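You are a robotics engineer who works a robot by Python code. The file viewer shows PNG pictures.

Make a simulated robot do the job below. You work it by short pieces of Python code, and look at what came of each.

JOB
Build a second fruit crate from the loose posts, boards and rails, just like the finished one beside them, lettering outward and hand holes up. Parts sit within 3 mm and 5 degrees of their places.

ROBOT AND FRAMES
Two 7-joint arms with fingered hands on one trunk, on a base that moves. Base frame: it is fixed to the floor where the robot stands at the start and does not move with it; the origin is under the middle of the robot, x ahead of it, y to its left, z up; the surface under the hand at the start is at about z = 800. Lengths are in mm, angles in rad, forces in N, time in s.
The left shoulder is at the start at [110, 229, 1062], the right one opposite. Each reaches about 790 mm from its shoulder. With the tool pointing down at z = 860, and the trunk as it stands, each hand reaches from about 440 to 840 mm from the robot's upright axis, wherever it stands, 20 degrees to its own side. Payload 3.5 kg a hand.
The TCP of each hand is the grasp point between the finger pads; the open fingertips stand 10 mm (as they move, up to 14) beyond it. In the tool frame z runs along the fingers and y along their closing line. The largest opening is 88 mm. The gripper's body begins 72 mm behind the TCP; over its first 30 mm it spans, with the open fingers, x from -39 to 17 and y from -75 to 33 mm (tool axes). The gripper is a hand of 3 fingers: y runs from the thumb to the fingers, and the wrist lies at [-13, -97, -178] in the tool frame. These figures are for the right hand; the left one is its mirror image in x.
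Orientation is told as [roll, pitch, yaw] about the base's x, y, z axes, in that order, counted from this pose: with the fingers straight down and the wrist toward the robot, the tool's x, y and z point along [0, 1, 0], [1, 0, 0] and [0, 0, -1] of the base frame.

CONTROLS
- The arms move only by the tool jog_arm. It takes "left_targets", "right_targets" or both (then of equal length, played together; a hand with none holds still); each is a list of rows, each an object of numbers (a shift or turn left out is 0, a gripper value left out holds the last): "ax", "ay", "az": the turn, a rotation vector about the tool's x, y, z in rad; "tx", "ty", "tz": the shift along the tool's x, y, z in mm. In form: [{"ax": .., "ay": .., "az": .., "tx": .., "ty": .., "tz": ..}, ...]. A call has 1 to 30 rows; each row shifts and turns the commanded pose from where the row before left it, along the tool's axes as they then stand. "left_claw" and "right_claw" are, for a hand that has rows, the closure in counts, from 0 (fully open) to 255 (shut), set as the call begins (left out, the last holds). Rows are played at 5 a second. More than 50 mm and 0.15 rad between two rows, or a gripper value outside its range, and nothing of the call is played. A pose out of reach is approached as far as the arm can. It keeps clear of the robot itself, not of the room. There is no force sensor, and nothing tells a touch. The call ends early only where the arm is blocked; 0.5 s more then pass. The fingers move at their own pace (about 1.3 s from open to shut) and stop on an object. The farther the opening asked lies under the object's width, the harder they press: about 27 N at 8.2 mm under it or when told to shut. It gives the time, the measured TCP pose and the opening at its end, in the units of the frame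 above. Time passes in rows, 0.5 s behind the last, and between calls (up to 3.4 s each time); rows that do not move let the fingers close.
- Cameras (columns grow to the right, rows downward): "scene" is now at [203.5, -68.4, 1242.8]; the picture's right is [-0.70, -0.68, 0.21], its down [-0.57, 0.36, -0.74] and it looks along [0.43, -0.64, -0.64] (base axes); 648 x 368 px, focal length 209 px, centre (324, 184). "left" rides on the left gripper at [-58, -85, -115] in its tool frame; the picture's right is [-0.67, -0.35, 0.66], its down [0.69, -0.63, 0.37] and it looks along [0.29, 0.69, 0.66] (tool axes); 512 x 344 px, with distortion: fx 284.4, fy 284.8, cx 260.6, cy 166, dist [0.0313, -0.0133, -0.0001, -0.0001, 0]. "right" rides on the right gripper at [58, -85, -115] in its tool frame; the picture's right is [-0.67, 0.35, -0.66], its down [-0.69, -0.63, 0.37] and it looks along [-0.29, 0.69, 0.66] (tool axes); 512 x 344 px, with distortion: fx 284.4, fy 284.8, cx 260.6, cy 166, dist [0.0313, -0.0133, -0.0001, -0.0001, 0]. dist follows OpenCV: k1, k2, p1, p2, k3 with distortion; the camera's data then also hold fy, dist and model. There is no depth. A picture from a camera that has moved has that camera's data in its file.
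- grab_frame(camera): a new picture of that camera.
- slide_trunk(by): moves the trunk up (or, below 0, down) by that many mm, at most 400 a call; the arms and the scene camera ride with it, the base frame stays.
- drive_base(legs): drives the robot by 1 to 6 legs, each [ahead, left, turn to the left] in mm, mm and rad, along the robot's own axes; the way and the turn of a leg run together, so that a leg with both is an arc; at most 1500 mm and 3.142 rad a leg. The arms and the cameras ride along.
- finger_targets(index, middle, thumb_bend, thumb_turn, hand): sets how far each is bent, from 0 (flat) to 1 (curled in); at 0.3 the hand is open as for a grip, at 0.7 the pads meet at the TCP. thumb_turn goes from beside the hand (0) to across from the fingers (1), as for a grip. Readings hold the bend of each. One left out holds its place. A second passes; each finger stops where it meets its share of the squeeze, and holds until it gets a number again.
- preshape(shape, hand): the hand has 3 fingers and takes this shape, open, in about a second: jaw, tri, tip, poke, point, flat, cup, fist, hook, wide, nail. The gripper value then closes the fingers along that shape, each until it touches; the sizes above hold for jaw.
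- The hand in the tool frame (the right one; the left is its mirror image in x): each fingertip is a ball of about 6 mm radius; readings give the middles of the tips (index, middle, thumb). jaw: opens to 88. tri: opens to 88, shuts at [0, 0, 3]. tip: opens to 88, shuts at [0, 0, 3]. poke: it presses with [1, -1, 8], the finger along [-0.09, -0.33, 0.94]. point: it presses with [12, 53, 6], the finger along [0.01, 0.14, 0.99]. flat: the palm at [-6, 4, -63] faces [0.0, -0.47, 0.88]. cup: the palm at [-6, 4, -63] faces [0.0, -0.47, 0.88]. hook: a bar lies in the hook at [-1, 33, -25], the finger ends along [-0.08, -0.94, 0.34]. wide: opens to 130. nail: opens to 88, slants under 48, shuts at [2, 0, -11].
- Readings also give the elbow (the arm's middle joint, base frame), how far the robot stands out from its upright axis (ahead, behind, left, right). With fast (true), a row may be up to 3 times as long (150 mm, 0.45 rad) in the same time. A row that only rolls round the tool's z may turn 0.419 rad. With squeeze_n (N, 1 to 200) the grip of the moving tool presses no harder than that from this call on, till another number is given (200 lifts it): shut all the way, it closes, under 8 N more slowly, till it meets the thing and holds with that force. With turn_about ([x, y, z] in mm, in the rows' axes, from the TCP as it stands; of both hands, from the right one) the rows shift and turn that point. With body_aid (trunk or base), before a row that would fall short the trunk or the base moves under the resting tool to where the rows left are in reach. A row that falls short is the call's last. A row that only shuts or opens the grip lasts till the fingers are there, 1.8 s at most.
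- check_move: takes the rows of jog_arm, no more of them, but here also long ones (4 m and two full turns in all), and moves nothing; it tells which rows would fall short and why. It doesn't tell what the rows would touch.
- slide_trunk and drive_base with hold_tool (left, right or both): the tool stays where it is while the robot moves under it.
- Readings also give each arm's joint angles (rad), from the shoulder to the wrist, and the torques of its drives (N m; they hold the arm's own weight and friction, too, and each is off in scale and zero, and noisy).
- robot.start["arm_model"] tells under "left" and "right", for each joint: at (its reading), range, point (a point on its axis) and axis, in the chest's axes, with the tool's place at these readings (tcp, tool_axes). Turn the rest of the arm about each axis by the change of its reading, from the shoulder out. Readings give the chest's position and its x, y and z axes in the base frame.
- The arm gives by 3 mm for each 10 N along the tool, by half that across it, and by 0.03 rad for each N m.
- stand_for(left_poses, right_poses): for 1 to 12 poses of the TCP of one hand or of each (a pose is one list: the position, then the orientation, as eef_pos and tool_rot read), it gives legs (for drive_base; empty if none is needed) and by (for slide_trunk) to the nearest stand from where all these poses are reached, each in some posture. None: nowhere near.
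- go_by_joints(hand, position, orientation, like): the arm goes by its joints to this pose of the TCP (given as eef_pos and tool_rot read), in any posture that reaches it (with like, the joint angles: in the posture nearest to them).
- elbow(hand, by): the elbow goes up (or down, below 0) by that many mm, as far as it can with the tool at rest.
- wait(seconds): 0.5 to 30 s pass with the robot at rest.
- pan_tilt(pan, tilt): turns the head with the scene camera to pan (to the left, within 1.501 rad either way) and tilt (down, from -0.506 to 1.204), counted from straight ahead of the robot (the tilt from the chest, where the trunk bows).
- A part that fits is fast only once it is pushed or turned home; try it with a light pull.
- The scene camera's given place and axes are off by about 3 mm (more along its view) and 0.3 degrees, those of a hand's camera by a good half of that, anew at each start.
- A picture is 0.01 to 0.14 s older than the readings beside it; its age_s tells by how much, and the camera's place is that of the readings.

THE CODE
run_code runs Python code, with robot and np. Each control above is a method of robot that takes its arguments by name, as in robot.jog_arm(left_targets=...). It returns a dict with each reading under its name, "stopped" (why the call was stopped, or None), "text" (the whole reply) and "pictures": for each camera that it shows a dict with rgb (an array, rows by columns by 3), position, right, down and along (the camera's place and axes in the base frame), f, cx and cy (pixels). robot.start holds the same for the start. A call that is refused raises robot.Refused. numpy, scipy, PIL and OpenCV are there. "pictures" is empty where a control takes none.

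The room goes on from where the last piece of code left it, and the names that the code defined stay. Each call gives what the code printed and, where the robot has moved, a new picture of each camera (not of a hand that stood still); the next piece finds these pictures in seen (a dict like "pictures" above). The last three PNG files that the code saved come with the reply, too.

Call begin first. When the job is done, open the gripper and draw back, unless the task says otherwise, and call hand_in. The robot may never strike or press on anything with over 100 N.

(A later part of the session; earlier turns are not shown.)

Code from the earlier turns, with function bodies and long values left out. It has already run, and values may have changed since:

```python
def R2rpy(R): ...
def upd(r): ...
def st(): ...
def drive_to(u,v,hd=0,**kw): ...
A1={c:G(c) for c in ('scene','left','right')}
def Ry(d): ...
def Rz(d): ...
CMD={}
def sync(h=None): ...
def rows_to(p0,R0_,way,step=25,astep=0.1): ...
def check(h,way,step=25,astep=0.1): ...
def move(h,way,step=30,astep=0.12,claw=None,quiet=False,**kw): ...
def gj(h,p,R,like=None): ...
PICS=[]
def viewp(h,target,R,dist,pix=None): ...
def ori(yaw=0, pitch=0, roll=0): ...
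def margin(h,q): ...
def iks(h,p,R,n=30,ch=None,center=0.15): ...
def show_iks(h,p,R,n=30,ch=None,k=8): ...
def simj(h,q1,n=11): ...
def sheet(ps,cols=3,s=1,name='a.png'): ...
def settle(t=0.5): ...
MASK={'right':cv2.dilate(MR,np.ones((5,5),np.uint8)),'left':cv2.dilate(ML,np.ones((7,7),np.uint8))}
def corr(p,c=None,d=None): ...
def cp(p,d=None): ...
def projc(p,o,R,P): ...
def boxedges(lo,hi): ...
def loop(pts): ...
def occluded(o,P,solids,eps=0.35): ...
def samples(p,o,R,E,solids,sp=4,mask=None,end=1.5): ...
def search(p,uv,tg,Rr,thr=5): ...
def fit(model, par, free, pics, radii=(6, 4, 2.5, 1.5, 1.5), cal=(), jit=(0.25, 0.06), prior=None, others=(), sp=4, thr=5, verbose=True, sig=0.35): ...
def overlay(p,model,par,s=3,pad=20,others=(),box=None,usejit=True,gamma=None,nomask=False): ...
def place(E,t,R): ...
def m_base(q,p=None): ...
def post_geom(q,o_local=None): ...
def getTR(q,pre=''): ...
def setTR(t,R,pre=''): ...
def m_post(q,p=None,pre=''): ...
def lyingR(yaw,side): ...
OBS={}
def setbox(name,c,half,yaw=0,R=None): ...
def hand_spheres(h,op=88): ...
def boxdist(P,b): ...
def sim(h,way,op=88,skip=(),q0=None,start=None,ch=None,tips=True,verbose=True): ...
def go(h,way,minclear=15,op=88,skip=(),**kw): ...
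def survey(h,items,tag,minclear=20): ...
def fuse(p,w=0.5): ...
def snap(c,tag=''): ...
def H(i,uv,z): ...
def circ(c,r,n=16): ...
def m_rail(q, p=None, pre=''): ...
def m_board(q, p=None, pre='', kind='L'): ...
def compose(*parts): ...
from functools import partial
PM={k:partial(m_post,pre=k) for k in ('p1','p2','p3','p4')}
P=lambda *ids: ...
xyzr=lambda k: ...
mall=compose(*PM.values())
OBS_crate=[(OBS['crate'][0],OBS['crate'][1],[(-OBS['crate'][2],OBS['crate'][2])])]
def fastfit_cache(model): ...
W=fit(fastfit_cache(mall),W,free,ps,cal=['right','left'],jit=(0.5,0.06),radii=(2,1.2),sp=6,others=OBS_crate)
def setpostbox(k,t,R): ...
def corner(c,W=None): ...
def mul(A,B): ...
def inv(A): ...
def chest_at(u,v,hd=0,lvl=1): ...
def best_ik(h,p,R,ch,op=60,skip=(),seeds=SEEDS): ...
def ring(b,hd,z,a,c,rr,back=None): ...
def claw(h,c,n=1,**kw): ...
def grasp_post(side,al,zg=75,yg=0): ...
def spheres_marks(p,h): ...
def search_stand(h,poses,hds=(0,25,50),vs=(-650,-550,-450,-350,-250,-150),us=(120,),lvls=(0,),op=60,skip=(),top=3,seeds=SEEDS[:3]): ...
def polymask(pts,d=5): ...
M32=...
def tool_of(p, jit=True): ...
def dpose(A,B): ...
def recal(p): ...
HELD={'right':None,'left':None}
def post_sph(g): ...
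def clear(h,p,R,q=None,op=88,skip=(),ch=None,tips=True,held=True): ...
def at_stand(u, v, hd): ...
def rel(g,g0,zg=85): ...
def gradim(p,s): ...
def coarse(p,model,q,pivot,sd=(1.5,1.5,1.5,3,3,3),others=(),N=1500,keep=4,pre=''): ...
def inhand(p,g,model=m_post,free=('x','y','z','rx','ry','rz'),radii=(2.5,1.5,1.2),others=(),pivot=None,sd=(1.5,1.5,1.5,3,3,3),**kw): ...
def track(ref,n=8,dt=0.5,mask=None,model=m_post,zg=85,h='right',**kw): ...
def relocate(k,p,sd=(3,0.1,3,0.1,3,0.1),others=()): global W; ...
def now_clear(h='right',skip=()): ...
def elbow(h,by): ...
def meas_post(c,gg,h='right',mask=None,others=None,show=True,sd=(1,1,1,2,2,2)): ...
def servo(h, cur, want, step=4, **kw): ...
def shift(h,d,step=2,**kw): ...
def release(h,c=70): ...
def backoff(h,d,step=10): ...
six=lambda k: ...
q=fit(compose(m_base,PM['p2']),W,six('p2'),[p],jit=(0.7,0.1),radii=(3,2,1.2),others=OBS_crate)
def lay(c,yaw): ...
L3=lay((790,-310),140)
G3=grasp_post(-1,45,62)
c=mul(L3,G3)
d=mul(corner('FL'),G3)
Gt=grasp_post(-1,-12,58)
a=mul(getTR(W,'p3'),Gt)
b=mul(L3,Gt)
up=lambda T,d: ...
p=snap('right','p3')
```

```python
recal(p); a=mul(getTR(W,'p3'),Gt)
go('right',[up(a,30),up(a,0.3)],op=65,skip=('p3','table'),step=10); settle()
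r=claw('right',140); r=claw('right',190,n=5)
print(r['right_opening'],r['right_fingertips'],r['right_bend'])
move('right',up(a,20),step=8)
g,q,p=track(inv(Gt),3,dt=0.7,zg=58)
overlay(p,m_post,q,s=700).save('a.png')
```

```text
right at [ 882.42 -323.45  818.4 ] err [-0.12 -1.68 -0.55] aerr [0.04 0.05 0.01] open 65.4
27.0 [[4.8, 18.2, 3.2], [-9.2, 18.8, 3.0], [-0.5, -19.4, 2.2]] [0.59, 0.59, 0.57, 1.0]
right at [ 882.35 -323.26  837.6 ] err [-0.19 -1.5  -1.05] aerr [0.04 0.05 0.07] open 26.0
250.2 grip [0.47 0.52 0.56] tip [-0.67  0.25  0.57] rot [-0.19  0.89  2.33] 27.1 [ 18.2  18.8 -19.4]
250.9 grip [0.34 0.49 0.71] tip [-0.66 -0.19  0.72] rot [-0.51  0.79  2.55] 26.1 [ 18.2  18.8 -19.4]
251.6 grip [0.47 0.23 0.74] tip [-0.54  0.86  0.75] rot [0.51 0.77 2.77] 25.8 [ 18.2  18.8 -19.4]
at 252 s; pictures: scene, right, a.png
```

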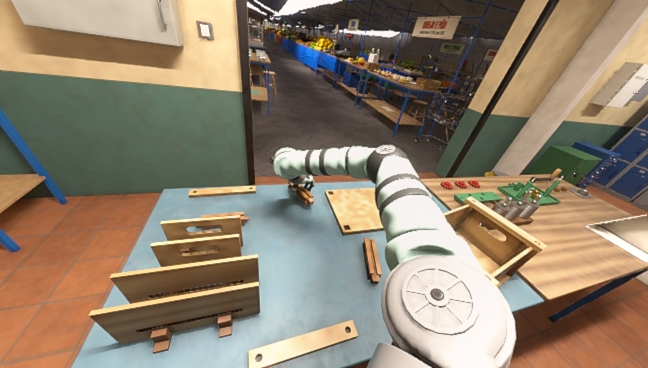

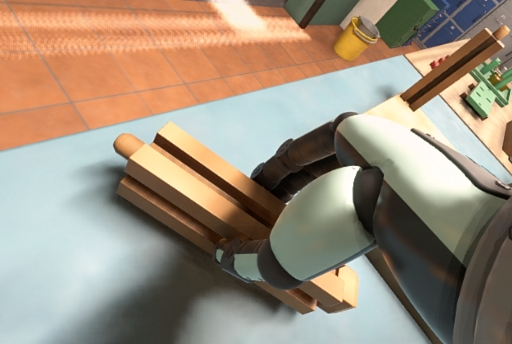

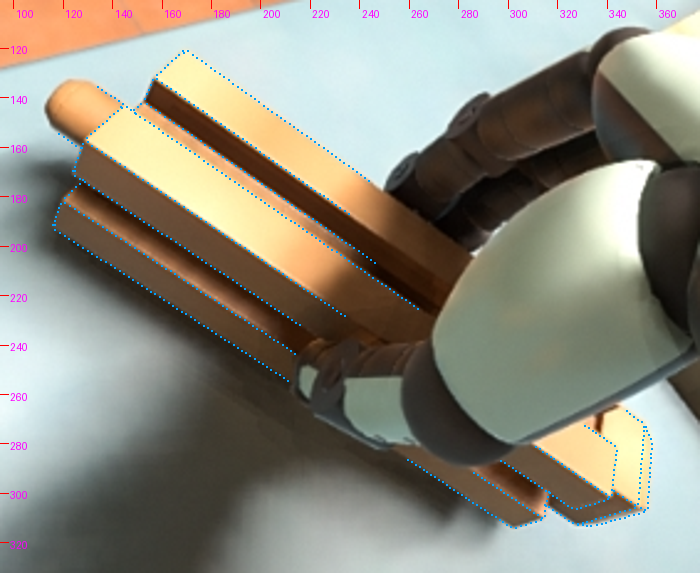

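```python
OBS.pop('p3'); HELD['right']=post_sph(g)
b=mul(L3,inv(g))
go('right',[up(a,40),up(b,40),up(b,12)],op=30,skip=('table',),minclear=10,step=15,astep=0.08); settle()
p=snap('right'); p['mask']=M32; g,q=inhand(p,g); print(dpose(getTR(q),L3))
servo('right',getTR(q),up(L3,0.3)); settle()
release('right'); 
go('right',up(CMD['right'],70),op=65,skip=('table',),step=12); settle()
p=snap('right','p3'); p['mask']=M32|MASK['right']
W.update(setTR(*L3,'p3')); relocate('p3',p); print(dpose(getTR(W,'p3'),L3)); recal(p)
overlay(p,PM['p3'],W,s=600).save('a.png')
G3=grasp_post(-1,45,62); c=mul(getTR(W,'p3'),G3)
sim('right',[up(c,70),c],op=65,skip=('p3',),tips=False); print(check('right',[up(c,70),c])[:100])
```

```text
right at [ 789.31 -311.1   828.2 ] err [-0.85 -1.39 -2.23] aerr [-0.11 -0.1  -0.2 ] open 26.2
n 438 med|r| 0.09 inl 0.99 x=833.28(0.12) y=-349.08(0.07) z=825.86(0.17) rx=0.01(0.15) ry=-0.14(0.15) rz=-0.04(0.12)
[-1.15 -1.8  10.46 -0.38 -0.61 -1.17]
right at [ 789.14 -308.7   821.  ] err [-1.42  0.13  0.  ] aerr [-0.06 -0.03 -0.13] open 26.5
right at [ 789.79 -310.38  889.8 ] err [-0.77 -1.55 -1.2 ] aerr [-0.15  0.05 -0.19] open 61.4
n 494 med|r| 0.13 inl 0.97 p3x=834.51(0.25) p3y=-347.73(0.28) p3rz=0.03(0.09)
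[ 0.08 -0.45  0.    0.    0.    0.59]
sim clear (18.3, 'f1', 'table', array([ 784., -306.,  816.])) margin 0.37 err 0.000 q [ 0.87  1.6  -1.26  2.04  0.47 -1.16  1.21]
every row is in reach
right fingertips at the last pose, as now bent (base frame): [[656.0, -546.0,
at 265 s; pictures: scene, right, a.png
```

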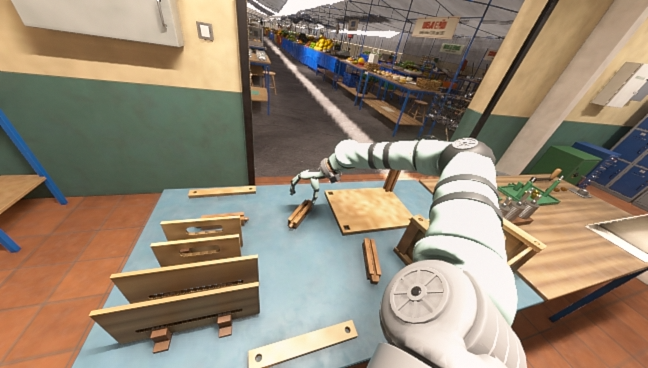

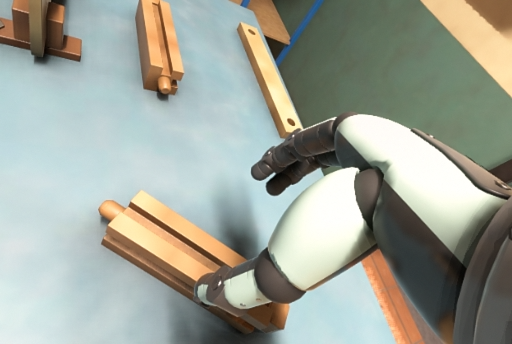

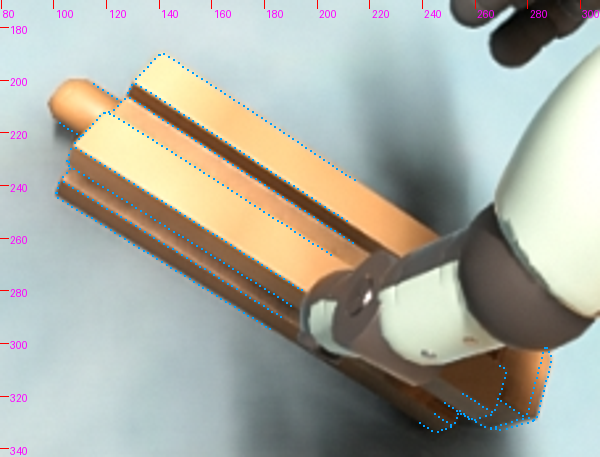

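```python
def locate(h,mask=None,skip=()):
    p=snap(h,'loc'); p['mask']=(M32|MASK['right']) if mask is None else mask
    fit(fastfit_cache(compose(*[PM[k] for k in PM if k not in skip])),W,[],[p],jit=(0.7,0.1),radii=(3,2,1.2),others=OBS_crate)
    print('tool-cmd',dpose(tool_of(p),CMD[h])); recal(p); return p
go('right',[up(c,80),up(c,30)],op=65,skip=('p3',),step=15); settle(); print(now_clear(skip=('p3',)))
p=locate('right')
go('right',up(c,0.3),op=65,skip=('p3','table'),step=8); settle()
r=claw('right',140); r=claw('right',188,n=5)
print(r['right_opening'],r['right_fingertips'],r['right_bend'])
move('right',up(c,20),step=8)
g,q,p=track(inv(G3),5,dt=0.7,zg=62)
overlay(p,m_post,q,s=800).save('a.png')
```

```text
right at [ 783.47 -305.63  846.6 ] err [-0.68  0.72  0.14] aerr [-0.03  0.05  0.03] open 61.4
(35.2, 'idx', 'table')
n 337 med|r| 0.15 inl 0.96 
tool-cmd [-0.59  0.48 -0.47 -0.06  0.12  0.09]
right at [ 783.95 -305.77  817.7 ] err [-0.2   0.59  0.94] aerr [-0.03  0.05  0.03] open 61.4
26.5 [[4.8, 18.3, 3.2], [-10.1, 18.0, 3.4], [-0.2, -21.6, 2.6]] [0.59, 0.59, 0.57, 1.0]
right at [ 785.22 -306.57  837.5 ] err [ 1.07 -0.21  1.04] aerr [0.01 0.02 0.09] open 24.7
275.9 grip [ 1.4  -1.16  0.21] tip [ 2.65 -3.73  0.26] rot [-1.9 -0.9  1.2] 25.6 [ 17.9  17.7 -20.8]
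276.6 grip [ 0.84 -1.16  0.16] tip [ 2.85 -4.84  0.27] rot [-2.72 -1.44  1.76] 25.2 [ 18.   17.7 -19.8]
277.3 grip [ 1.1  -1.11  0.08] tip [ 3.36 -4.8   0.2 ] rot [-2.73 -1.63  1.2 ] 25.1 [ 18.   17.7 -19.8]
278.0 grip [ 1.67 -1.04  0.2 ] tip [ 2.27 -5.03  0.3 ] rot [-2.94 -0.41  1.45] 25.4 [ 17.   17.7 -21.1]
278.7 grip [ 1.12 -1.06  0.07] tip [ 3.32 -5.07  0.2 ] rot [-2.97 -1.57  1.53] 25.3 [ 18.2  17.7 -20.6]
at 279 s; pictures: scene, right, a.png
```

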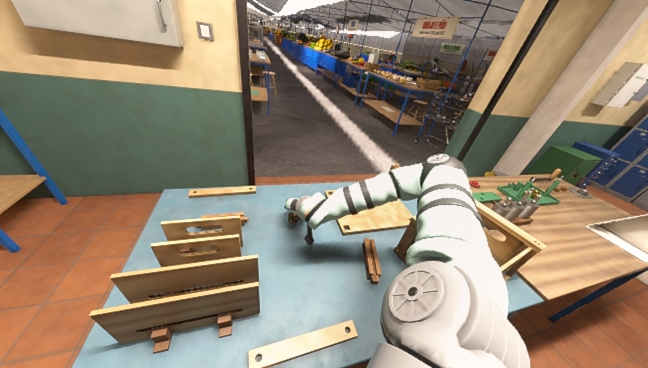

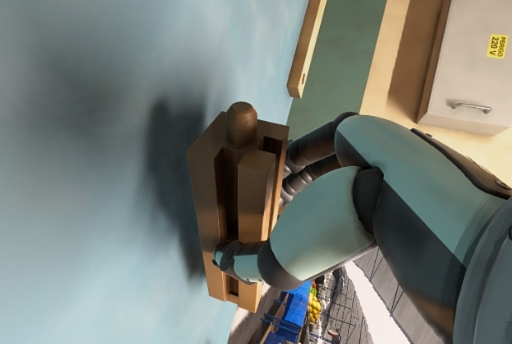

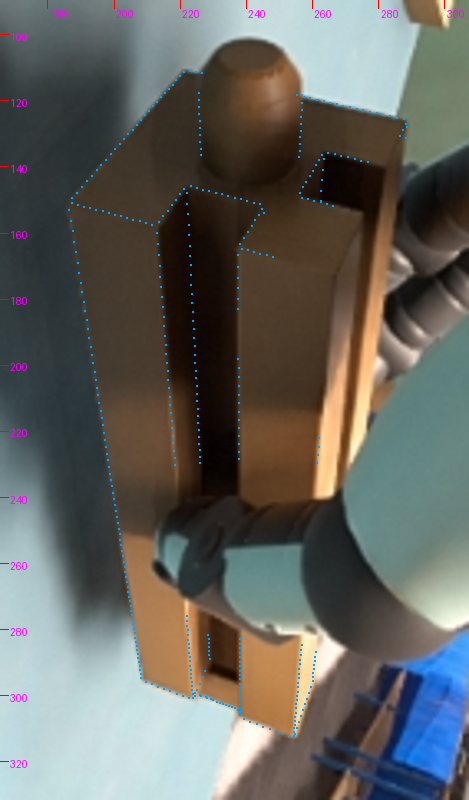

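```python
GH=g; HELD['right']=post_sph(g); OBS.pop('p3')
C=corner('FL'); tg=mul(C,inv(GH))
way=[up(c,130),(tg[0]+[-40,40,110],tg[1])]
sim('right',way+[up(tg,60),tg],op=30,skip=('held',)); print(check('right',way+[up(tg,60),tg])[:100])
go('right',way,op=30,minclear=8,step=15,astep=0.08); settle(); print(now_clear()); st()
sim('right',[up(tg,60),tg],op=30,skip=('held',))
g,q,p=track(GH,4,dt=0.7,zg=62)
```

```text
sim clear (47.0, 'idx', 'table', array([ 784., -306.,  858.])) margin 0.05 err 0.237 q [ 2.11  2.01 -2.52  1.46  2.81 -0.34 -0.02]
every row is in reach
right fingertips at the last pose, as now bent (base frame): [[687.0, -741.0, 
right at [ 848.31 -411.21  992.  ] err [-0.47  0.16  0.05] aerr [ 0.23  0.06 -0.25] open 25.3
(94.0, 'held', 'plate')
left [ 215.54  242.98 1119.7 ] rpy [ 0.34 -0.23 35.32] open 87.8 q [ 2.18  2.1  -1.26  2.5   2.33 -1.73  1.46] elb [-139.73  268.56 1206.7 ]
right [ 848.72 -411.16  991.8 ] rpy [42.28 -1.55 -1.8 ] open 25.3 q [ 1.72  2.07 -1.96  1.5   2.88 -0.53  0.07] elb [ 469.79 -586.5  1199.1 ]
base (array([ 110.08, -197.47]), np.float64(0.6145191429188093)) out [512.0, 242.0, 594.0, 701.0] trunk [-188.0, 267.0] chest [ 134.79 -180.37 1108.4 ] t 285.6
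sim clear (50.7, 'mid', 'plate', array([ 889., -451.,  882.])) margin 0.05 err 0.236 q [ 2.11  2.   -2.52  1.46  2.81 -0.33 -0.02]
286.3 grip [0.68 0.08 0.56] tip [ 1.13 -1.25  0.58] rot [-0.98 -0.33  0.46] 25.5 [ 17.6  17.7 -20.6]
287.0 grip [0.73 0.12 0.42] tip [ 1.32 -2.27  0.46] rot [-1.76 -0.43  0.3 ] 25.4 [ 16.6  17.7 -20.6]
287.7 grip [ 0.82 -0.    0.49] tip [ 0.88 -2.39  0.53] rot [-1.75 -0.04  0.66] 25.1 [ 17.4  17.7 -20.6]
288.4 grip [ 0.91 -0.04  0.44] tip [ 1.15 -1.77  0.46] rot [-1.27 -0.17  0.89] 24.6 [ 16.9  17.7 -20.6]
at 288 s; pictures: scene, right
```

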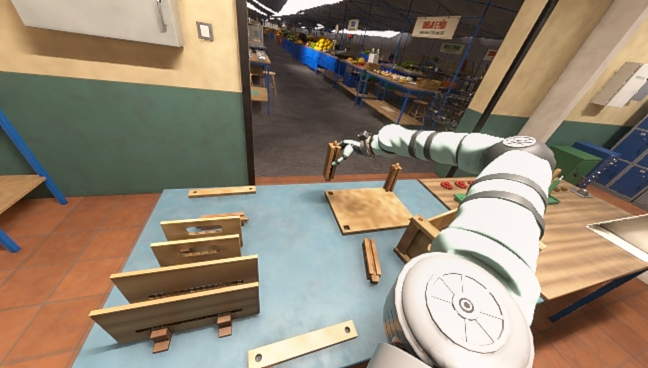

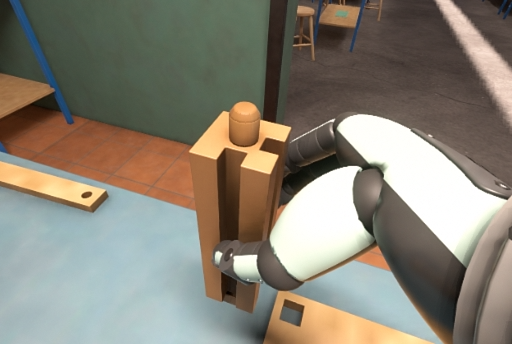

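```python
drive_to(110,-430,np.radians(25),hold_tool='right'); sync(); upd(robot.pan_tilt(pan=-0.5,tilt=0.5)); st(); print(now_clear())
g,q,p=track(g,4,dt=0.7,zg=62); GH=g
tg=mul(C,inv(GH))
sim('right',[up(tg,60),tg],op=30,skip=('held','plate')); print(check('right',[up(tg,60),tg])[:100])
```

```text
left [ 288.19  -14.38 1119.1 ] rpy [ 0.34 -0.17 25.24] open 87.8 q [ 2.2   2.1  -1.29  2.5   2.33 -1.73  1.46] elb [ -50.79   71.76 1210.6 ]
right [ 850.02 -409.26  992.2 ] rpy [42.34 -1.6  -1.4 ] open 26.4 q [ 1.75  1.38 -1.71  1.55  1.44 -0.44  1.68] elb [ 552.4  -736.13 1191.9 ]
base (array([ 108.76, -428.16]), np.float64(0.4365191429188092)) out [717.0, 259.0, 596.0, 540.0] trunk [-189.0, 266.0] chest [ 135.69 -417.39 1109.3 ] t 297.2
(94.8, 'held', 'plate')
297.9 grip [-0.19  0.01 -0.32] tip [ 0.27 -3.5  -0.24] rot [-2.58 -0.3   1.48] 23.9 [ 16.8  17.7 -20.1]
298.6 grip [-0.22 -0.11 -0.09] tip [ 0.45 -3.63 -0.  ] rot [-2.59 -0.49 -0.12] 26.2 [ 17.1  17.7 -20. ]
299.3 grip [-0.36 -0.23 -0.47] tip [ 0.8  -4.35 -0.35] rot [-3.04 -0.82  1.11] 23.9 [ 17.2  17.7 -19.9]
300.0 grip [ 0.08 -0.06 -0.52] tip [ 0.49 -3.54 -0.45] rot [-2.56 -0.29  0.67] 25.1 [ 17.2  17.7 -20.8]
sim clear (68.6, 'mid', 'table', array([ 890., -451.,  882.])) margin 0.80 err 0.000 q [ 1.54  1.23 -1.76  1.27  1.49 -0.22  1.42]
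every row is in reach
right fingertips at the last pose, as now bent (base frame): [[686.0, -742.0,
at 300 s; pictures: scene, left
```

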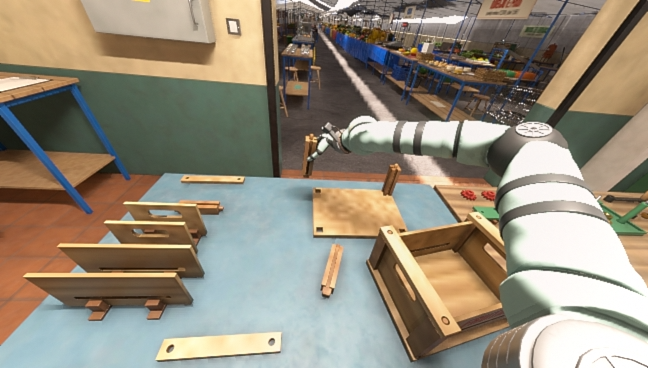

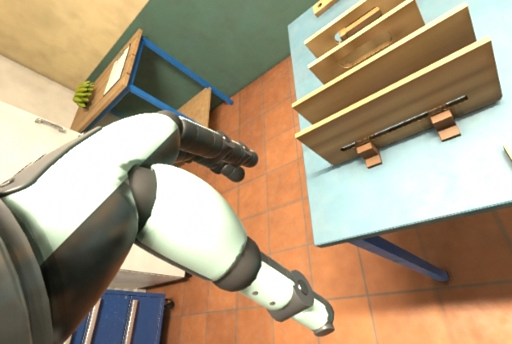

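```python
elbow('right',-60)
go('right',[up(tg,60),up(tg,28)],op=30,step=15,minclear=6); settle(); print(now_clear(skip=('held',)))
p,g,T,Pp=meas_post('FL',g,others=['p2','r2'])
servo('right',Pp,up(C,20)); settle()
p,g,T,Pp=meas_post('FL',g,others=['p2','r2'])
qq=dict(W,**setTR(*Pp,'h'))
overlay(p,compose(partial(m_post,pre='h'),m_base),qq,s=3.5,box=(130,90,340,344)).save('a.png')
```

```text
elbow [ 554.2  -750.87 1132.3 ] [ 1.38  1.35 -1.16  1.55  1.43 -0.68  1.61]
right at [ 889.8  -453.44  910.  ] err [ 0.11 -2.13 -0.19] aerr [ 0.26 -0.03 -0.19] open 25.2
(75.7, 'fa2', 'crate')
n 197 med|r| 0.08 inl 0.95 x=887.91(0.15) y=-449.60(0.13) z=844.54(0.25) rx=0.03(0.06) ry=-0.06(0.11) rz=0.46(0.30)
n 111 med|r| 0.05 inl 0.98 
tip-hole [-0.35  1.07 11.38] rot [1.61 0.1  0.43] tool-cmd [-0.08 -0.45 -0.52  0.17  0.03 -0.24] slip [ 0.67 -0.26  0.54  0.5   1.46 -0.39]
right at [ 889.51 -451.3   903.2 ] err [-0.36 -1.21  0.43] aerr [ 0.02 -0.05 -0.29] open 25.2
n 199 med|r| 0.08 inl 0.94 x=887.68(0.15) y=-450.74(0.12) z=837.45(0.25) rx=-0.10(0.06) ry=0.08(0.11) rz=0.37(0.30)
n 101 med|r| 0.04 inl 1.00 
tip-hole [-0.38 -0.11  4.7 ] rot [-0.06 -0.12  0.01] tool-cmd [-0.59 -0.47  0.24  0.03 -0.05 -0.28] slip [ 0.09  0.01  0.   -0.01  0.09 -0.06]
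at 305 s; pictures: scene, right, a.png
```

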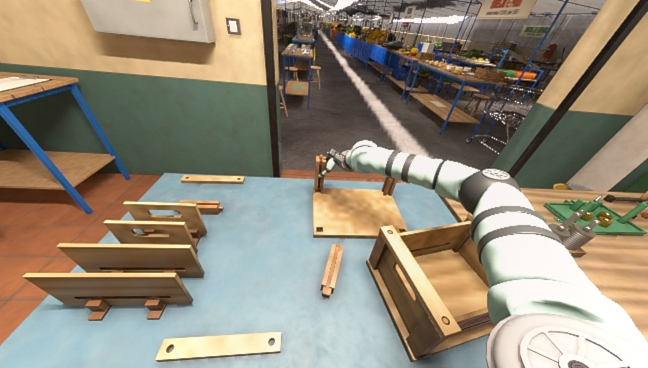

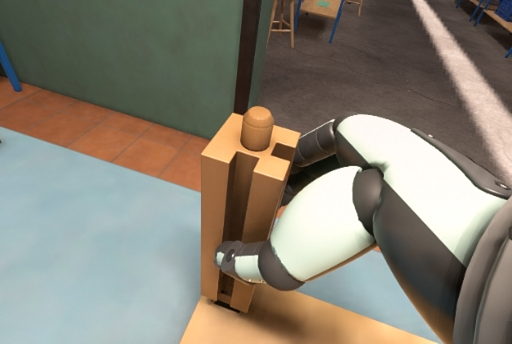

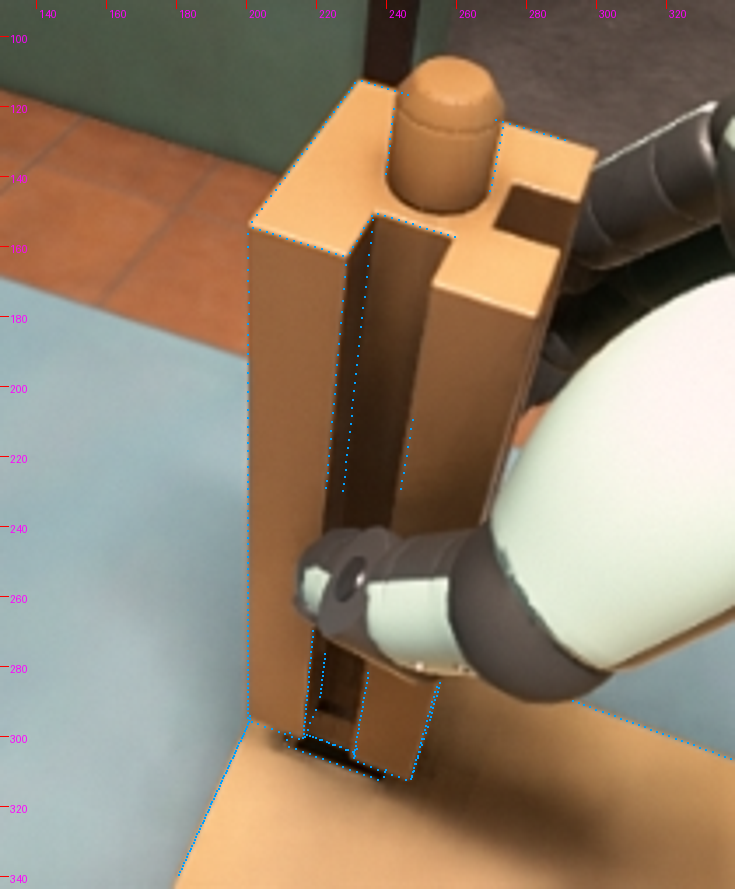

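```python
def seat(c,g,first,others,mask=None,h='right',over=1.5):
    C=corner(c)
    shift(h,first); settle()
    p,g2,T,Pp=meas_post(c,g,others=others,mask=mask,show=False)
    tip=Pp[0]+Pp[1]@[0,0,-16.1]-C[0]
    if tip[2]>-5 or np.abs(dpose(g2,g)).max()>2.5: print('NOT IN'); return p,g2,T,Pp
    top=Pp[0]+Pp[1]@[0,0,60]-C[0]
    shift(h,(-0.6*top[0],-0.6*top[1],-(16.1+tip[2])-over)); settle()
    return meas_post(c,g2,others=others,mask=mask,show=False)
p,g,T,Pp=seat('FL',g,(0.3,0.1,-12),['p2','r2'])
```

```text
right at [ 889.09 -451.04  891.  ] err [-1.08 -1.05  0.23] aerr [ 0.02 -0.05 -0.29] open 26.0
n 200 med|r| 0.15 inl 0.91 x=887.87(0.29) y=-450.05(0.15) z=825.94(0.23) rx=0.10(0.07) ry=-0.46(0.15) rz=0.12(0.31)
n 97 med|r| 0.07 inl 0.98 
tip-hole [ 0.57 -0.27 -6.68] rot [-0.93 -0.38  0.13] tool-cmd [-0.34  0.06  0.54 -0.01 -0.01 -0.31] slip [-0.21  0.4  -0.52 -0.17 -0.8  -0.36]
right at [ 889.2  -452.71  881.4 ] err [-0.94 -2.14  1.55] aerr [ 0.02 -0.11 -0.23] open 25.9
n 213 med|r| 0.15 inl 0.91 x=887.65(0.17) y=-450.33(0.13) z=817.08(0.22) rx=0.03(0.06) ry=-0.07(0.11) rz=-0.05(0.29)
n 92 med|r| 0.06 inl 0.99 
tip-hole [  0.32   0.4  -15.37] rot [ 0.07 -0.03 -1.01] tool-cmd [-0.37 -0.75  2.27  0.14 -0.11 -0.29] slip [ 1.58 -0.26  0.53 -0.31  0.77  1.25]
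at 309 s; pictures: scene, right
```

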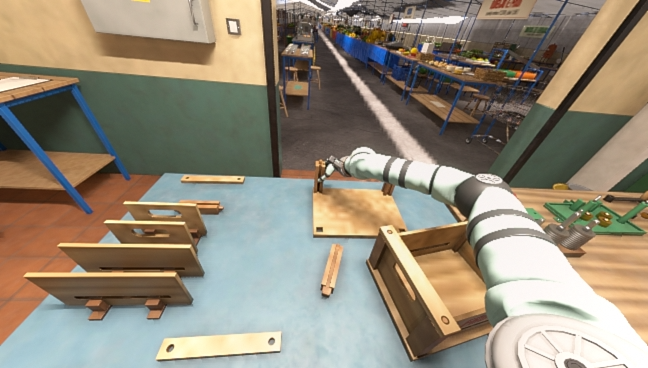

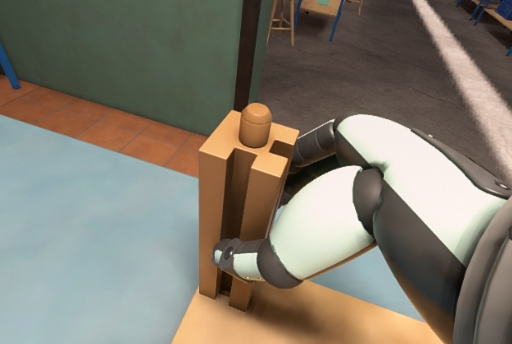

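```python
release('right'); shift('right',(0,0,1.5))
W.update(setTR(*corner('FL'),'p3')); setpostbox('p3',*corner('FL'))
go('right',(CMD['right'][0]-CMD['right'][1][:,2]*100,CMD['right'][1]),op=65,skip=('p3',),step=10)
go('right',[up(CMD['right'],70),(np.array([700,-600,1060.]),ori(0,0))],op=65); settle()
p=snap('right','far'); p['mask']=M32|MASK['right']
q=fit(compose(m_base,PM['p2'],PM['p3']),W,six('p3')+six('p2'),[p],jit=(0.7,0.1),radii=(3,2,1.2),others=OBS_crate,prior={k:1 for k in six('p3')+six('p2')}); print(corner('FL')[0])
overlay(p,compose(m_base,PM['p2'],PM['p3']),q,s=2.5,box=(0,0,400,300)).save('a.png')
G4=grasp_post(1,52,66); pk4=mul(getTR(W,'p4'),G4)
o=search_stand('right',[pk4,up(pk4,100)],hds=(0,25),us=(110,),vs=(-350,-250,-170),lvls=(1,),skip=('p4','table'),top=4)
```

```text
right at [ 890.98 -450.1   882.  ] err [0.84 0.47 0.65] aerr [-0.03 -0.05 -0.23] open 63.1
right at [ 883.7  -510.95  961.3 ] err [ 0.42 -1.   -0.22] aerr [-0.03 -0.05 -0.23] open 62.8
right at [ 699.14 -599.68 1060.4 ] err [-0.86  0.32  0.4 ] aerr [-0.17 -0.17 -0.09] open 62.8
n 339 med|r| 0.07 inl 0.99 p3x=888.37(0.63) p3y=-448.91(0.30) p3z=816.93(0.74) p3rx=0.08(0.17) p3ry=-0.12(0.35) p3rz=-1.02(0.43) p2x=887.48(0.86) p2y=-715.47(0.67) p2z=816.70(1.00) p2rx=-0.03(0.91) p2ry=0.03(0.96) p2rz=0.15(0.93)
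[ 887.8  -449.39  816.7 ]
   hd 25 u 110 v -250 l 1 m0.95 (-17.0, 'cam', 'b4') [ 0.84  0.63 -0.6   1.39  0.72 -0.71  1.68]
   hd 25 u 110 v -170 l 1 m0.81 (-17.0, 'cam', 'b4') [ 0.72  0.86 -0.6   1.54  0.84 -0.62  1.65]
   hd 25 u 110 v -350 l 1 m0.78 (-17.0, 'cam', 'b4') [ 1.04  0.38 -0.64  1.07  0.59 -0.68  1.71]
   hd 0 u 110 v -170 l 1 m0.69 (-17.0, 'cam', 'b4') [ 1.22  0.29 -0.92  0.91  1.24 -0.48  1.09]
at 318 s; pictures: scene, right, a.png
```

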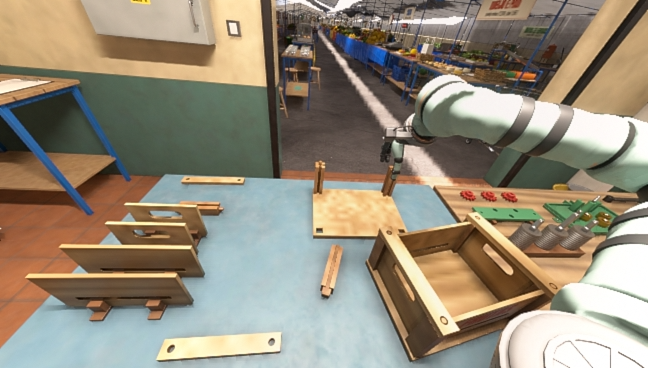

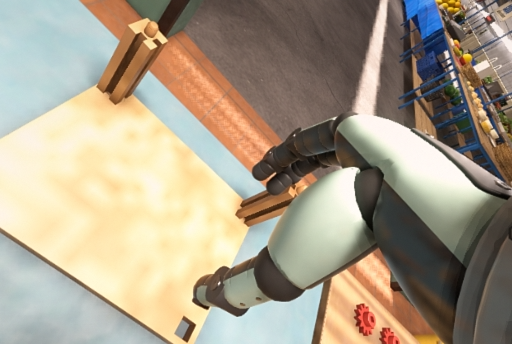

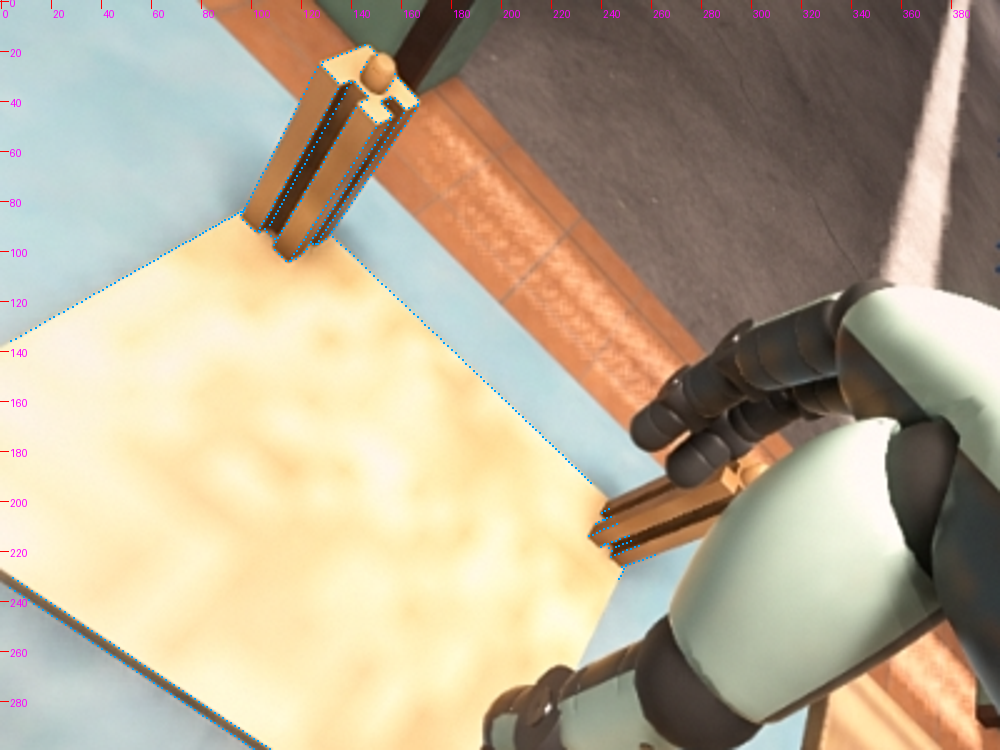

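```python
ZG=102
G4=grasp_post(1,61,ZG); pk4=mul(getTR(W,'p4'),G4)
print(clear('right',*pk4,None,62,skip=('p4','table')),clear('right',*pk4,None,62,skip=('p4',)),clear('right',*mul(corner('NR'),G4),None,62))
go('right',(np.array([700,-560,1100.]),ori(10,0)),op=62)
drive_to(110,-260,np.radians(25)); sync(); upd(robot.pan_tilt(pan=-0.5,tilt=0.5))
way=[(pk4[0]+[0,-80,200],pk4[1]),(pk4[0]+[0,-60,40],pk4[1])]
sim('right',way+[up(pk4,25),pk4],op=62,skip=('p4','table'))
go('right',way,op=62); settle(); st(); print(now_clear())
p=snap('right','p4'); p['mask']=M32|MASK['right']
relocate('p4',p,sd=(1,0.1,1,0.1,1,0.1)); recal(p); pk4=mul(getTR(W,'p4'),G4)
sim('right',[up(pk4,25),pk4],op=62,skip=('p4','table'))
```

```text
(27.3, 'cam', 'b4') (2.2, 'mid', 'table') (13.3, 'cam', 'crate')
right at [ 696.84 -561.04 1100.2 ] err [-3.16 -1.04  0.2 ] aerr [0.05 0.07 0.11] open 62.8
sim clear (-14.2, 'elbow', 'crate', array([ 784., -169.,  858.])) margin 0.49 err 0.000 q [ 0.88  0.78 -0.86  1.37  0.48 -0.36  2.05]
sim clear (-14.2, 'elbow', 'crate', array([ 784., -169.,  858.])) margin 0.49 err 0.000 q [ 0.85  1.02 -0.86  1.57  0.59 -0.35  2.07]
Traceback (most recent call last):
  File "code67", line 9, in <module>
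    go('right',way,op=62); settle(); st(); print(now_clear())
    ~~^^^^^^^^^^^^^^^^^^^
  File "code20", line 50, in go
    if c[0]<minclear: sim(h,way,op,skip); raise RuntimeError('too close')
                                          ^^^^^^^^^^^^^^^^^^^^^^^^^^^^^^^
RuntimeError: too close
at 322 s; pictures: scene, right, left
```

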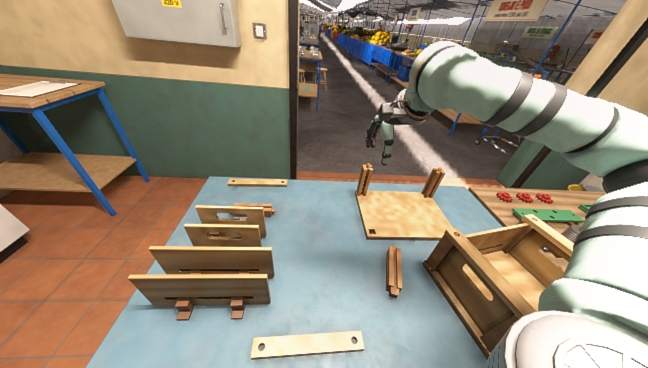

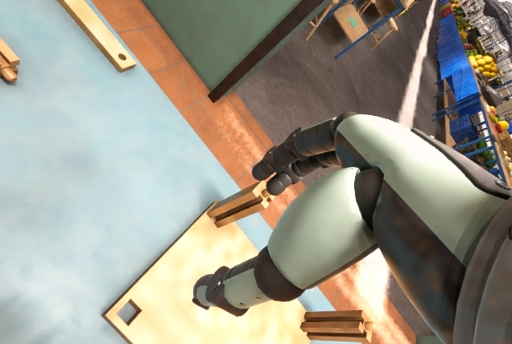

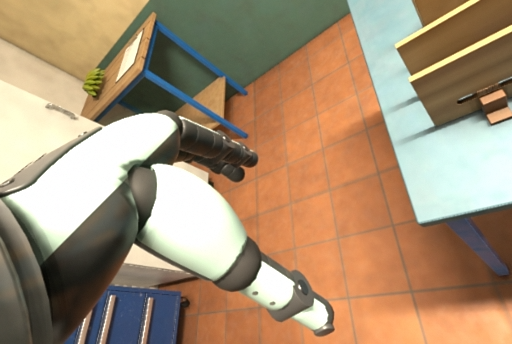

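```python
way=[(pk4[0]+[0,-30,200],pk4[1]),(pk4[0]+[0,-20,50],pk4[1])]
for u,v,hd in ((110,-150,25),(110,-150,10),(90,-120,15),(60,-120,25)):
    ch,c=at_stand(u,v,hd); print(u,v,hd)
    sim('right',way+[up(pk4,25),pk4],op=62,start=c['right'],ch=ch,skip=('p4','table','b4'))
```

```text
110 -150 25
sim clear (48.1, 'elbow', 'crate', array([ 784., -119.,  856.])) margin 0.49 err 0.000 q [ 0.72  1.06 -0.82  1.52  0.61 -0.18  1.91]
110 -150 10
sim clear (55.9, 'elbow', 'crate', array([ 784., -131.,  889.])) margin 0.49 err 0.000 q [ 1.1   0.74 -1.14  1.21  1.35 -0.12  1.18]
90 -120 15
sim clear (61.4, 'cam', 'b3', array([ 784., -109.,  818.])) margin 0.50 err 0.000 q [ 0.94  0.85 -0.94  1.24  1.76 -0.21  0.72]
60 -120 25
sim clear (61.4, 'cam', 'b3', array([ 784., -109.,  818.])) margin 0.51 err 0.000 q [ 0.75  1.01 -0.75  1.28  1.95 -0.21  0.55]
at 322 s; pictures: none, as the robot has not moved
```

```python
drive_to(110,-160,np.radians(25)); sync(); upd(robot.pan_tilt(pan=-0.7,tilt=0.5))
go('right',way[0],op=62); print(now_clear())
go('right',(pk4[0]+[0,-25,110],pk4[1]),op=62); print(now_clear())
go('right',way[1],op=62,step=15); settle(); st(); print(now_clear())
p=snap('right','p4'); p['mask']=M32|MASK['right']
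relocate('p4',p,sd=(1,0.1,1,0.1,1,0.1)); recal(p); pk4=mul(getTR(W,'p4'),G4)
sim('right',[up(pk4,25),pk4],op=62,skip=('p4','table'))
overlay(p,mall,W,s=2,box=(0,0,512,344)).save('a.png')
```

```text
right at [ 784.24 -139.09 1017.6 ] err [ 0.29  0.11 -0.41] aerr [-0.1   0.29 -0.08] open 62.8
(103.1, 'thumb', 'b4')
right at [ 783.79 -134.87  928.4 ] err [-0.15 -0.67  0.39] aerr [-0.1   0.29 -0.08] open 62.8
(51.6, 'thumb', 'b4')
right at [ 784.7 -129.7  868.6] err [ 0.76 -0.5   0.59] aerr [-0.15  0.06 -0.08] open 62.8
left [ 291.74  254.02 1119.8 ] rpy [ 0.34 -0.17 25.24] open 87.8 q [ 2.19  2.1  -1.29  2.51  2.31 -1.72  1.45] elb [ -53.81  336.36 1210.8 ]
right [ 784.41 -129.49  868.6 ] rpy [60.85  0.06  0.66] open 62.8 q [ 0.76  1.19 -0.83  1.67  0.69 -0.26  1.99] elb [ 517.08 -512.97 1018.7 ]
base (array([ 113.11, -159.88]), np.float64(0.4315191429188092)) out [670.0, 250.0, 596.0, 560.0] trunk [-191.0, 264.0] chest [ 138.07 -149.55 1112.  ] t 330.1
(28.4, 'mid', 'p4')
n 246 med|r| 0.18 inl 0.90 p4x=782.77(0.28) p4y=-6.56(0.52) p4rz=0.05(0.14)
sim clear (28.5, 'cam', 'b4', array([ 784., -110.,  818.])) margin 0.90 err 0.000 q [ 0.73  1.03 -0.82  1.52  0.59 -0.21  1.94]
at 330 s; pictures: scene, right, left, a.png
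```

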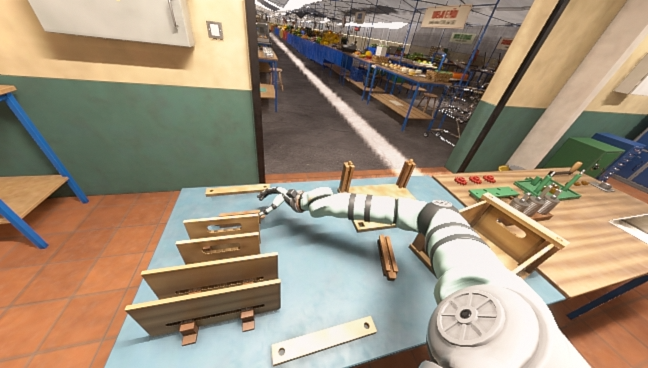

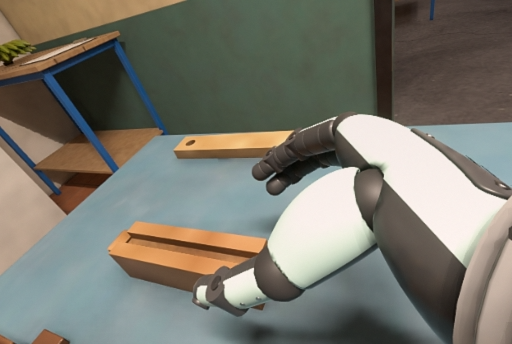

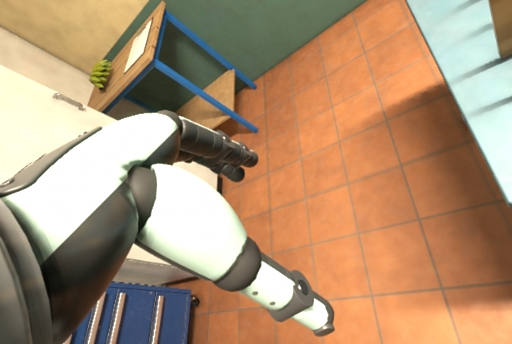

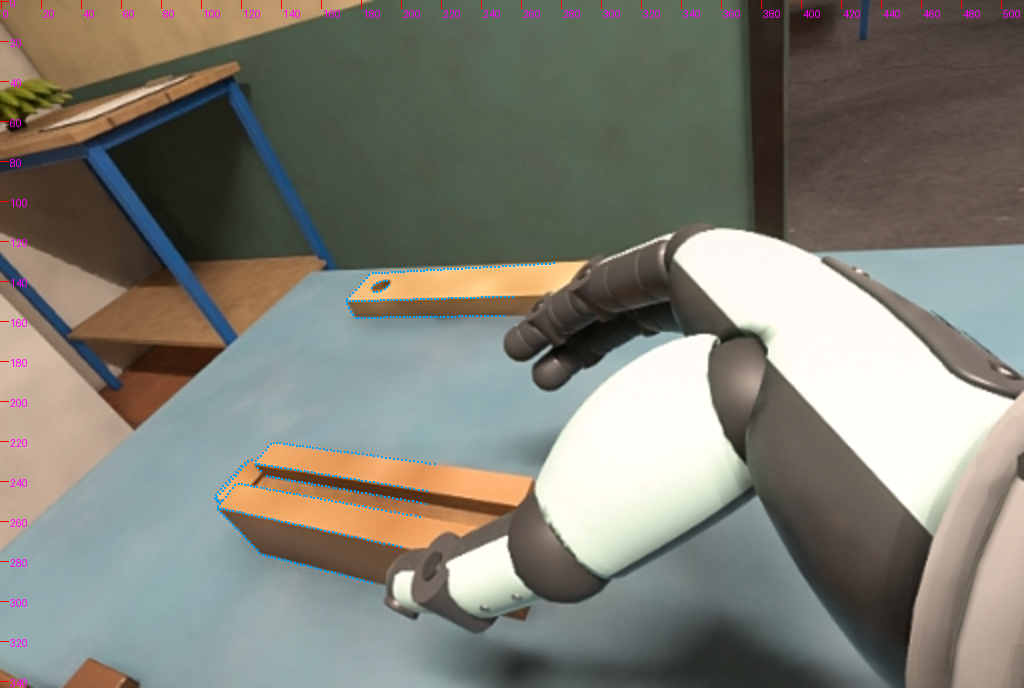

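```python
go('right',[up(pk4,22),up(pk4,0.6)],op=62,skip=('p4','table'),step=8); settle(); print(now_clear(skip=('p4','table')))
r=claw('right',140); r=claw('right',190,n=5)
print(r['right_opening'],r['right_fingertips'],r['right_bend'])
move('right',up(pk4,22),step=6)
g,q,p=track(inv(G4),5,dt=0.7,zg=ZG)
```

```text
right at [ 783.79 -110.02  820.  ] err [-0.27  0.43  1.23] aerr [ 0.19 -0.05  0.18] open 62.8
(28.8, 'cam', 'b4')
26.5 [[4.5, 19.0, 2.9], [-9.2, 18.6, 3.5], [0.1, -19.9, 1.6]] [0.58, 0.58, 0.57, 1.0]
right at [ 783.44 -109.94  841.7 ] err [-0.63  0.51  1.53] aerr [ 0.14 -0.06  0.01] open 26.2
338.2 grip [ 0.18 -1.58 -0.57] tip [-0.24 -9.7  -0.29] rot [-3.94  0.22  0.41] 26.2 [ 19.   18.6 -19.9]
338.9 grip [ 0.17 -1.58 -0.57] tip [-0.25 -9.68 -0.29] rot [-3.94  0.22  0.42] 26.2 [ 19.   18.6 -19.9]
339.6 grip [ 0.18 -1.58 -0.57] tip [-0.25 -9.69 -0.29] rot [-3.94  0.22  0.41] 26.2 [ 19.   18.6 -19.9]
340.3 grip [ 0.18 -1.59 -0.58] tip [-0.25 -9.7  -0.3 ] rot [-3.94  0.22  0.41] 26.2 [ 19.   18.6 -19.9]
341.0 grip [ 0.16 -1.56 -0.55] tip [-0.26 -9.67 -0.27] rot [-3.94  0.22  0.42] 26.2 [ 19.   18.6 -19.9]
at 341 s; pictures: scene, right
```

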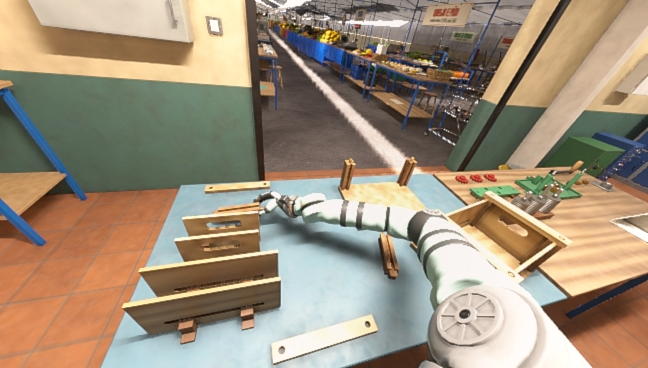

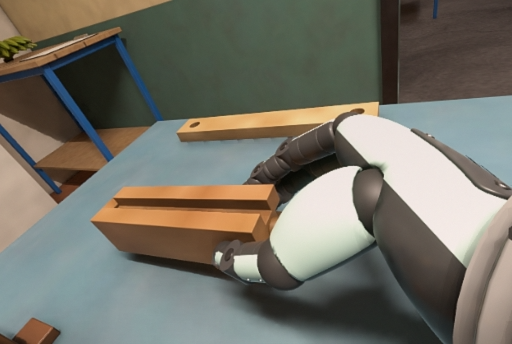

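```python
GH=g; HELD['right']=post_sph(g); OBS.pop('p4')
C=corner('NR'); tg=mul(C,inv(GH)); print(tg[0],np.degrees(R2rpy(tg[1])),clear('right',*tg,None,30,skip=('held',)))
way=[(pk4[0]+[0,-30,120],pk4[1]),(pk4[0]+[0,-60,220],pk4[1]),(np.array([720,-260,1110.]),tg[1])]
sim('right',way,op=30,skip=('table',))
go('right',way,op=30,skip=('table',),minclear=10,step=20,astep=0.08); st()
for u,v,hd in ((110,-480,0),(110,-580,0),(110,-480,15),(110,-580,15),(110,-380,0)):
    ch,c=at_stand(u,v,hd); print(u,v,hd,c['right'][0])
    sim('right',[up(tg,200),up(tg,100),tg],op=30,start=c['right'],ch=ch,skip=('held',))
```

```text
[ 701.36 -711.03  921.44] [-25.06  -0.21  -0.49] (20.7, 'cam', 'crate')
sim clear (38.9, 'elbow', 'crate', array([ 784., -116.,  860.])) margin 0.51 err 0.000 q [ 1.99  1.41 -1.39  1.89  2.11 -2.36  1.94]
right at [ 718.07 -261.96 1110.8 ] err [-1.93 -1.96  0.8 ] aerr [ 0.02 -0.08  0.35] open 25.7
left [ 290.77  254.61 1119.9 ] rpy [ 0.34 -0.17 25.24] open 87.8 q [ 2.2   2.1  -1.28  2.5   2.34 -1.75  1.46] elb [ -49.17  338.78 1206.3 ]
right [ 718.07 -261.96 1110.8 ] rpy [-25.04  -0.29  -0.14] open 25.7 q [ 1.97  1.42 -1.35  1.91  2.13 -2.39  1.96] elb [ 536.82 -472.61 1233.3 ]
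base (array([ 113.11, -159.88]), np.float64(0.4315191429188092)) out [559.0, 250.0, 596.0, 530.0] trunk [-185.0, 270.0] chest [ 139.47 -147.62 1107.3 ] t 348.6
110 -480 0 [ 619.38 -824.77 1110.  ]
sim clear (20.7, 'cam', 'crate', array([ 701., -711.,  921.])) margin 0.52 err 0.000 q [ 1.47  1.01 -1.22  1.79  1.37 -1.88  1.58]
110 -580 0 [ 619.38 -924.77 1110.  ]
sim clear (20.7, 'cam', 'crate', array([ 701., -711.,  921.])) margin 0.49 err 0.000 q [ 1.6   0.74 -1.3   1.66  1.47 -2.03  1.78]
110 -480 15 [ 691.26 -681.18 1110.  ]
sim clear (20.7, 'cam', 'crate', array([ 701., -711.,  921.])) margin 0.45 err 0.000 q [ 1.4   1.46 -1.3   2.06  1.41 -1.81  1.72]
110 -580 15 [ 691.26 -781.18 1110.  ]
sim clear (20.7, 'cam', 'crate', array([ 701., -711.,  921.])) margin 0.49 err 0.000 q [ 1.54  1.16 -1.36  1.96  1.57 -2.06  1.97]
110 -380 0 [ 619.38 -724.77 1110.  ]
sim clear (20.7, 'cam', 'crate', array([ 701., -711.,  921.])) margin 0.57 err 0.000 q [ 1.34  1.25 -1.14  1.81  1.29 -1.65  1.32]
at 349 s; pictures: scene, right
```

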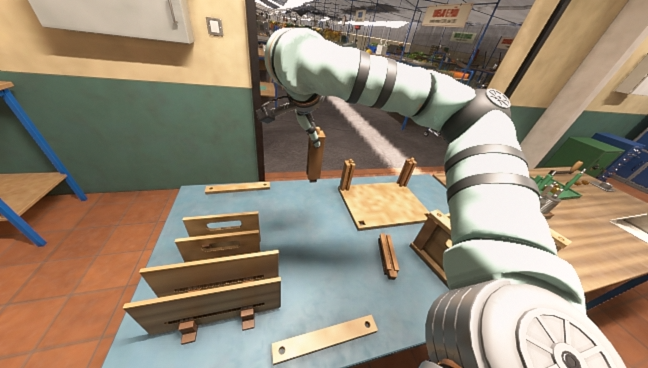

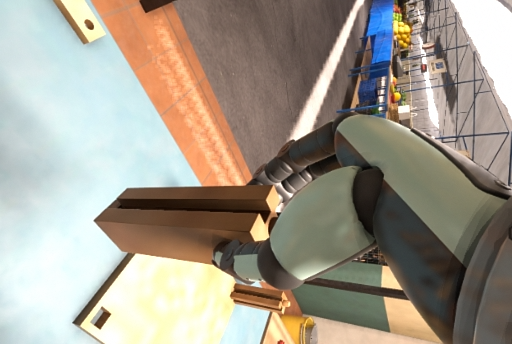

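```python
q=dict(W,**setTR([495,-618,950],Rz(11.6),'c'))
q=fit(partial(m_rail,pre='c'),q,xyzr('c'),[PICS[10],PICS[0],PICS[1],PICS[25],A1['right']],jit=(0.5,0.06),radii=(6,4,2.5,1.5))
t,R=getTR(q,'c'); yw=np.degrees(np.arctan2(R[1,0],R[0,0])); cc=t-R[:,1]*133; print(t,yw,cc)
CRATE=(cc,yw); setbox('crate',(cc[0],cc[1],875),(112,152,76),yw)
OBS_crate=[(OBS['crate'][0],OBS['crate'][1],[(-OBS['crate'][2],OBS['crate'][2])])]
print(clear('right',*tg,None,30,skip=('held',)))
drive_to(110,-400,0); sync(); upd(robot.pan_tilt(pan=-0.4,tilt=0.6))
p=snap('right'); p['mask']=M32; g,q=inhand(p,GH); print(*rel(g,GH,ZG)); GH=g; tg=mul(C,inv(GH))
go('right',[up(tg,190),up(tg,90),up(tg,30)],op=30,step=15,minclear=8); settle(); print(now_clear(skip=('held',)))
p,g,T,Pp=meas_post('NR',g,others=['p2','p3'])
```

```text
n 813 med|r| 0.13 inl 0.95 cx=495.94(0.28) cy=-617.30(0.26) cz=951.66(0.40) crz=0.26(0.05)
[ 495.94 -617.3   951.66] 11.859088920325792 [ 523.28 -747.46  951.66]
(18.4, 'cam', 'crate')
n 244 med|r| 0.14 inl 0.99 x=616.27(0.10) y=-753.60(0.24) z=1004.78(0.37) rx=0.29(0.17) ry=-0.02(0.09) rz=0.36(0.23)
grip [ 1.01 -1.18 -1.11] tip [ 0.61 -3.79 -1.08] rot [-1.27  0.18 -1.39]
right at [ 699.44 -710.11  953.3 ] err [-0.77 -0.14  0.64] aerr [ 0.07 -0.12  0.11] open 26.2
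(37.6, 't1', 'crate')
n 264 med|r| 0.10 inl 0.98 x=702.48(0.14) y=-713.95(0.16) z=847.53(0.32) rx=0.01(0.12) ry=-0.20(0.13) rz=0.18(0.20)
n 513 med|r| 0.09 inl 0.98 
tip-hole [ 0.85  2.47 14.25] rot [ 0.45 -0.48  0.48] tool-cmd [ 0.13  1.32  0.22  0.06 -0.15  0.21] slip [ 0.77  0.31 -0.47 -0.42  0.39 -0.12]
at 358 s; pictures: scene, right, left, a.png
```

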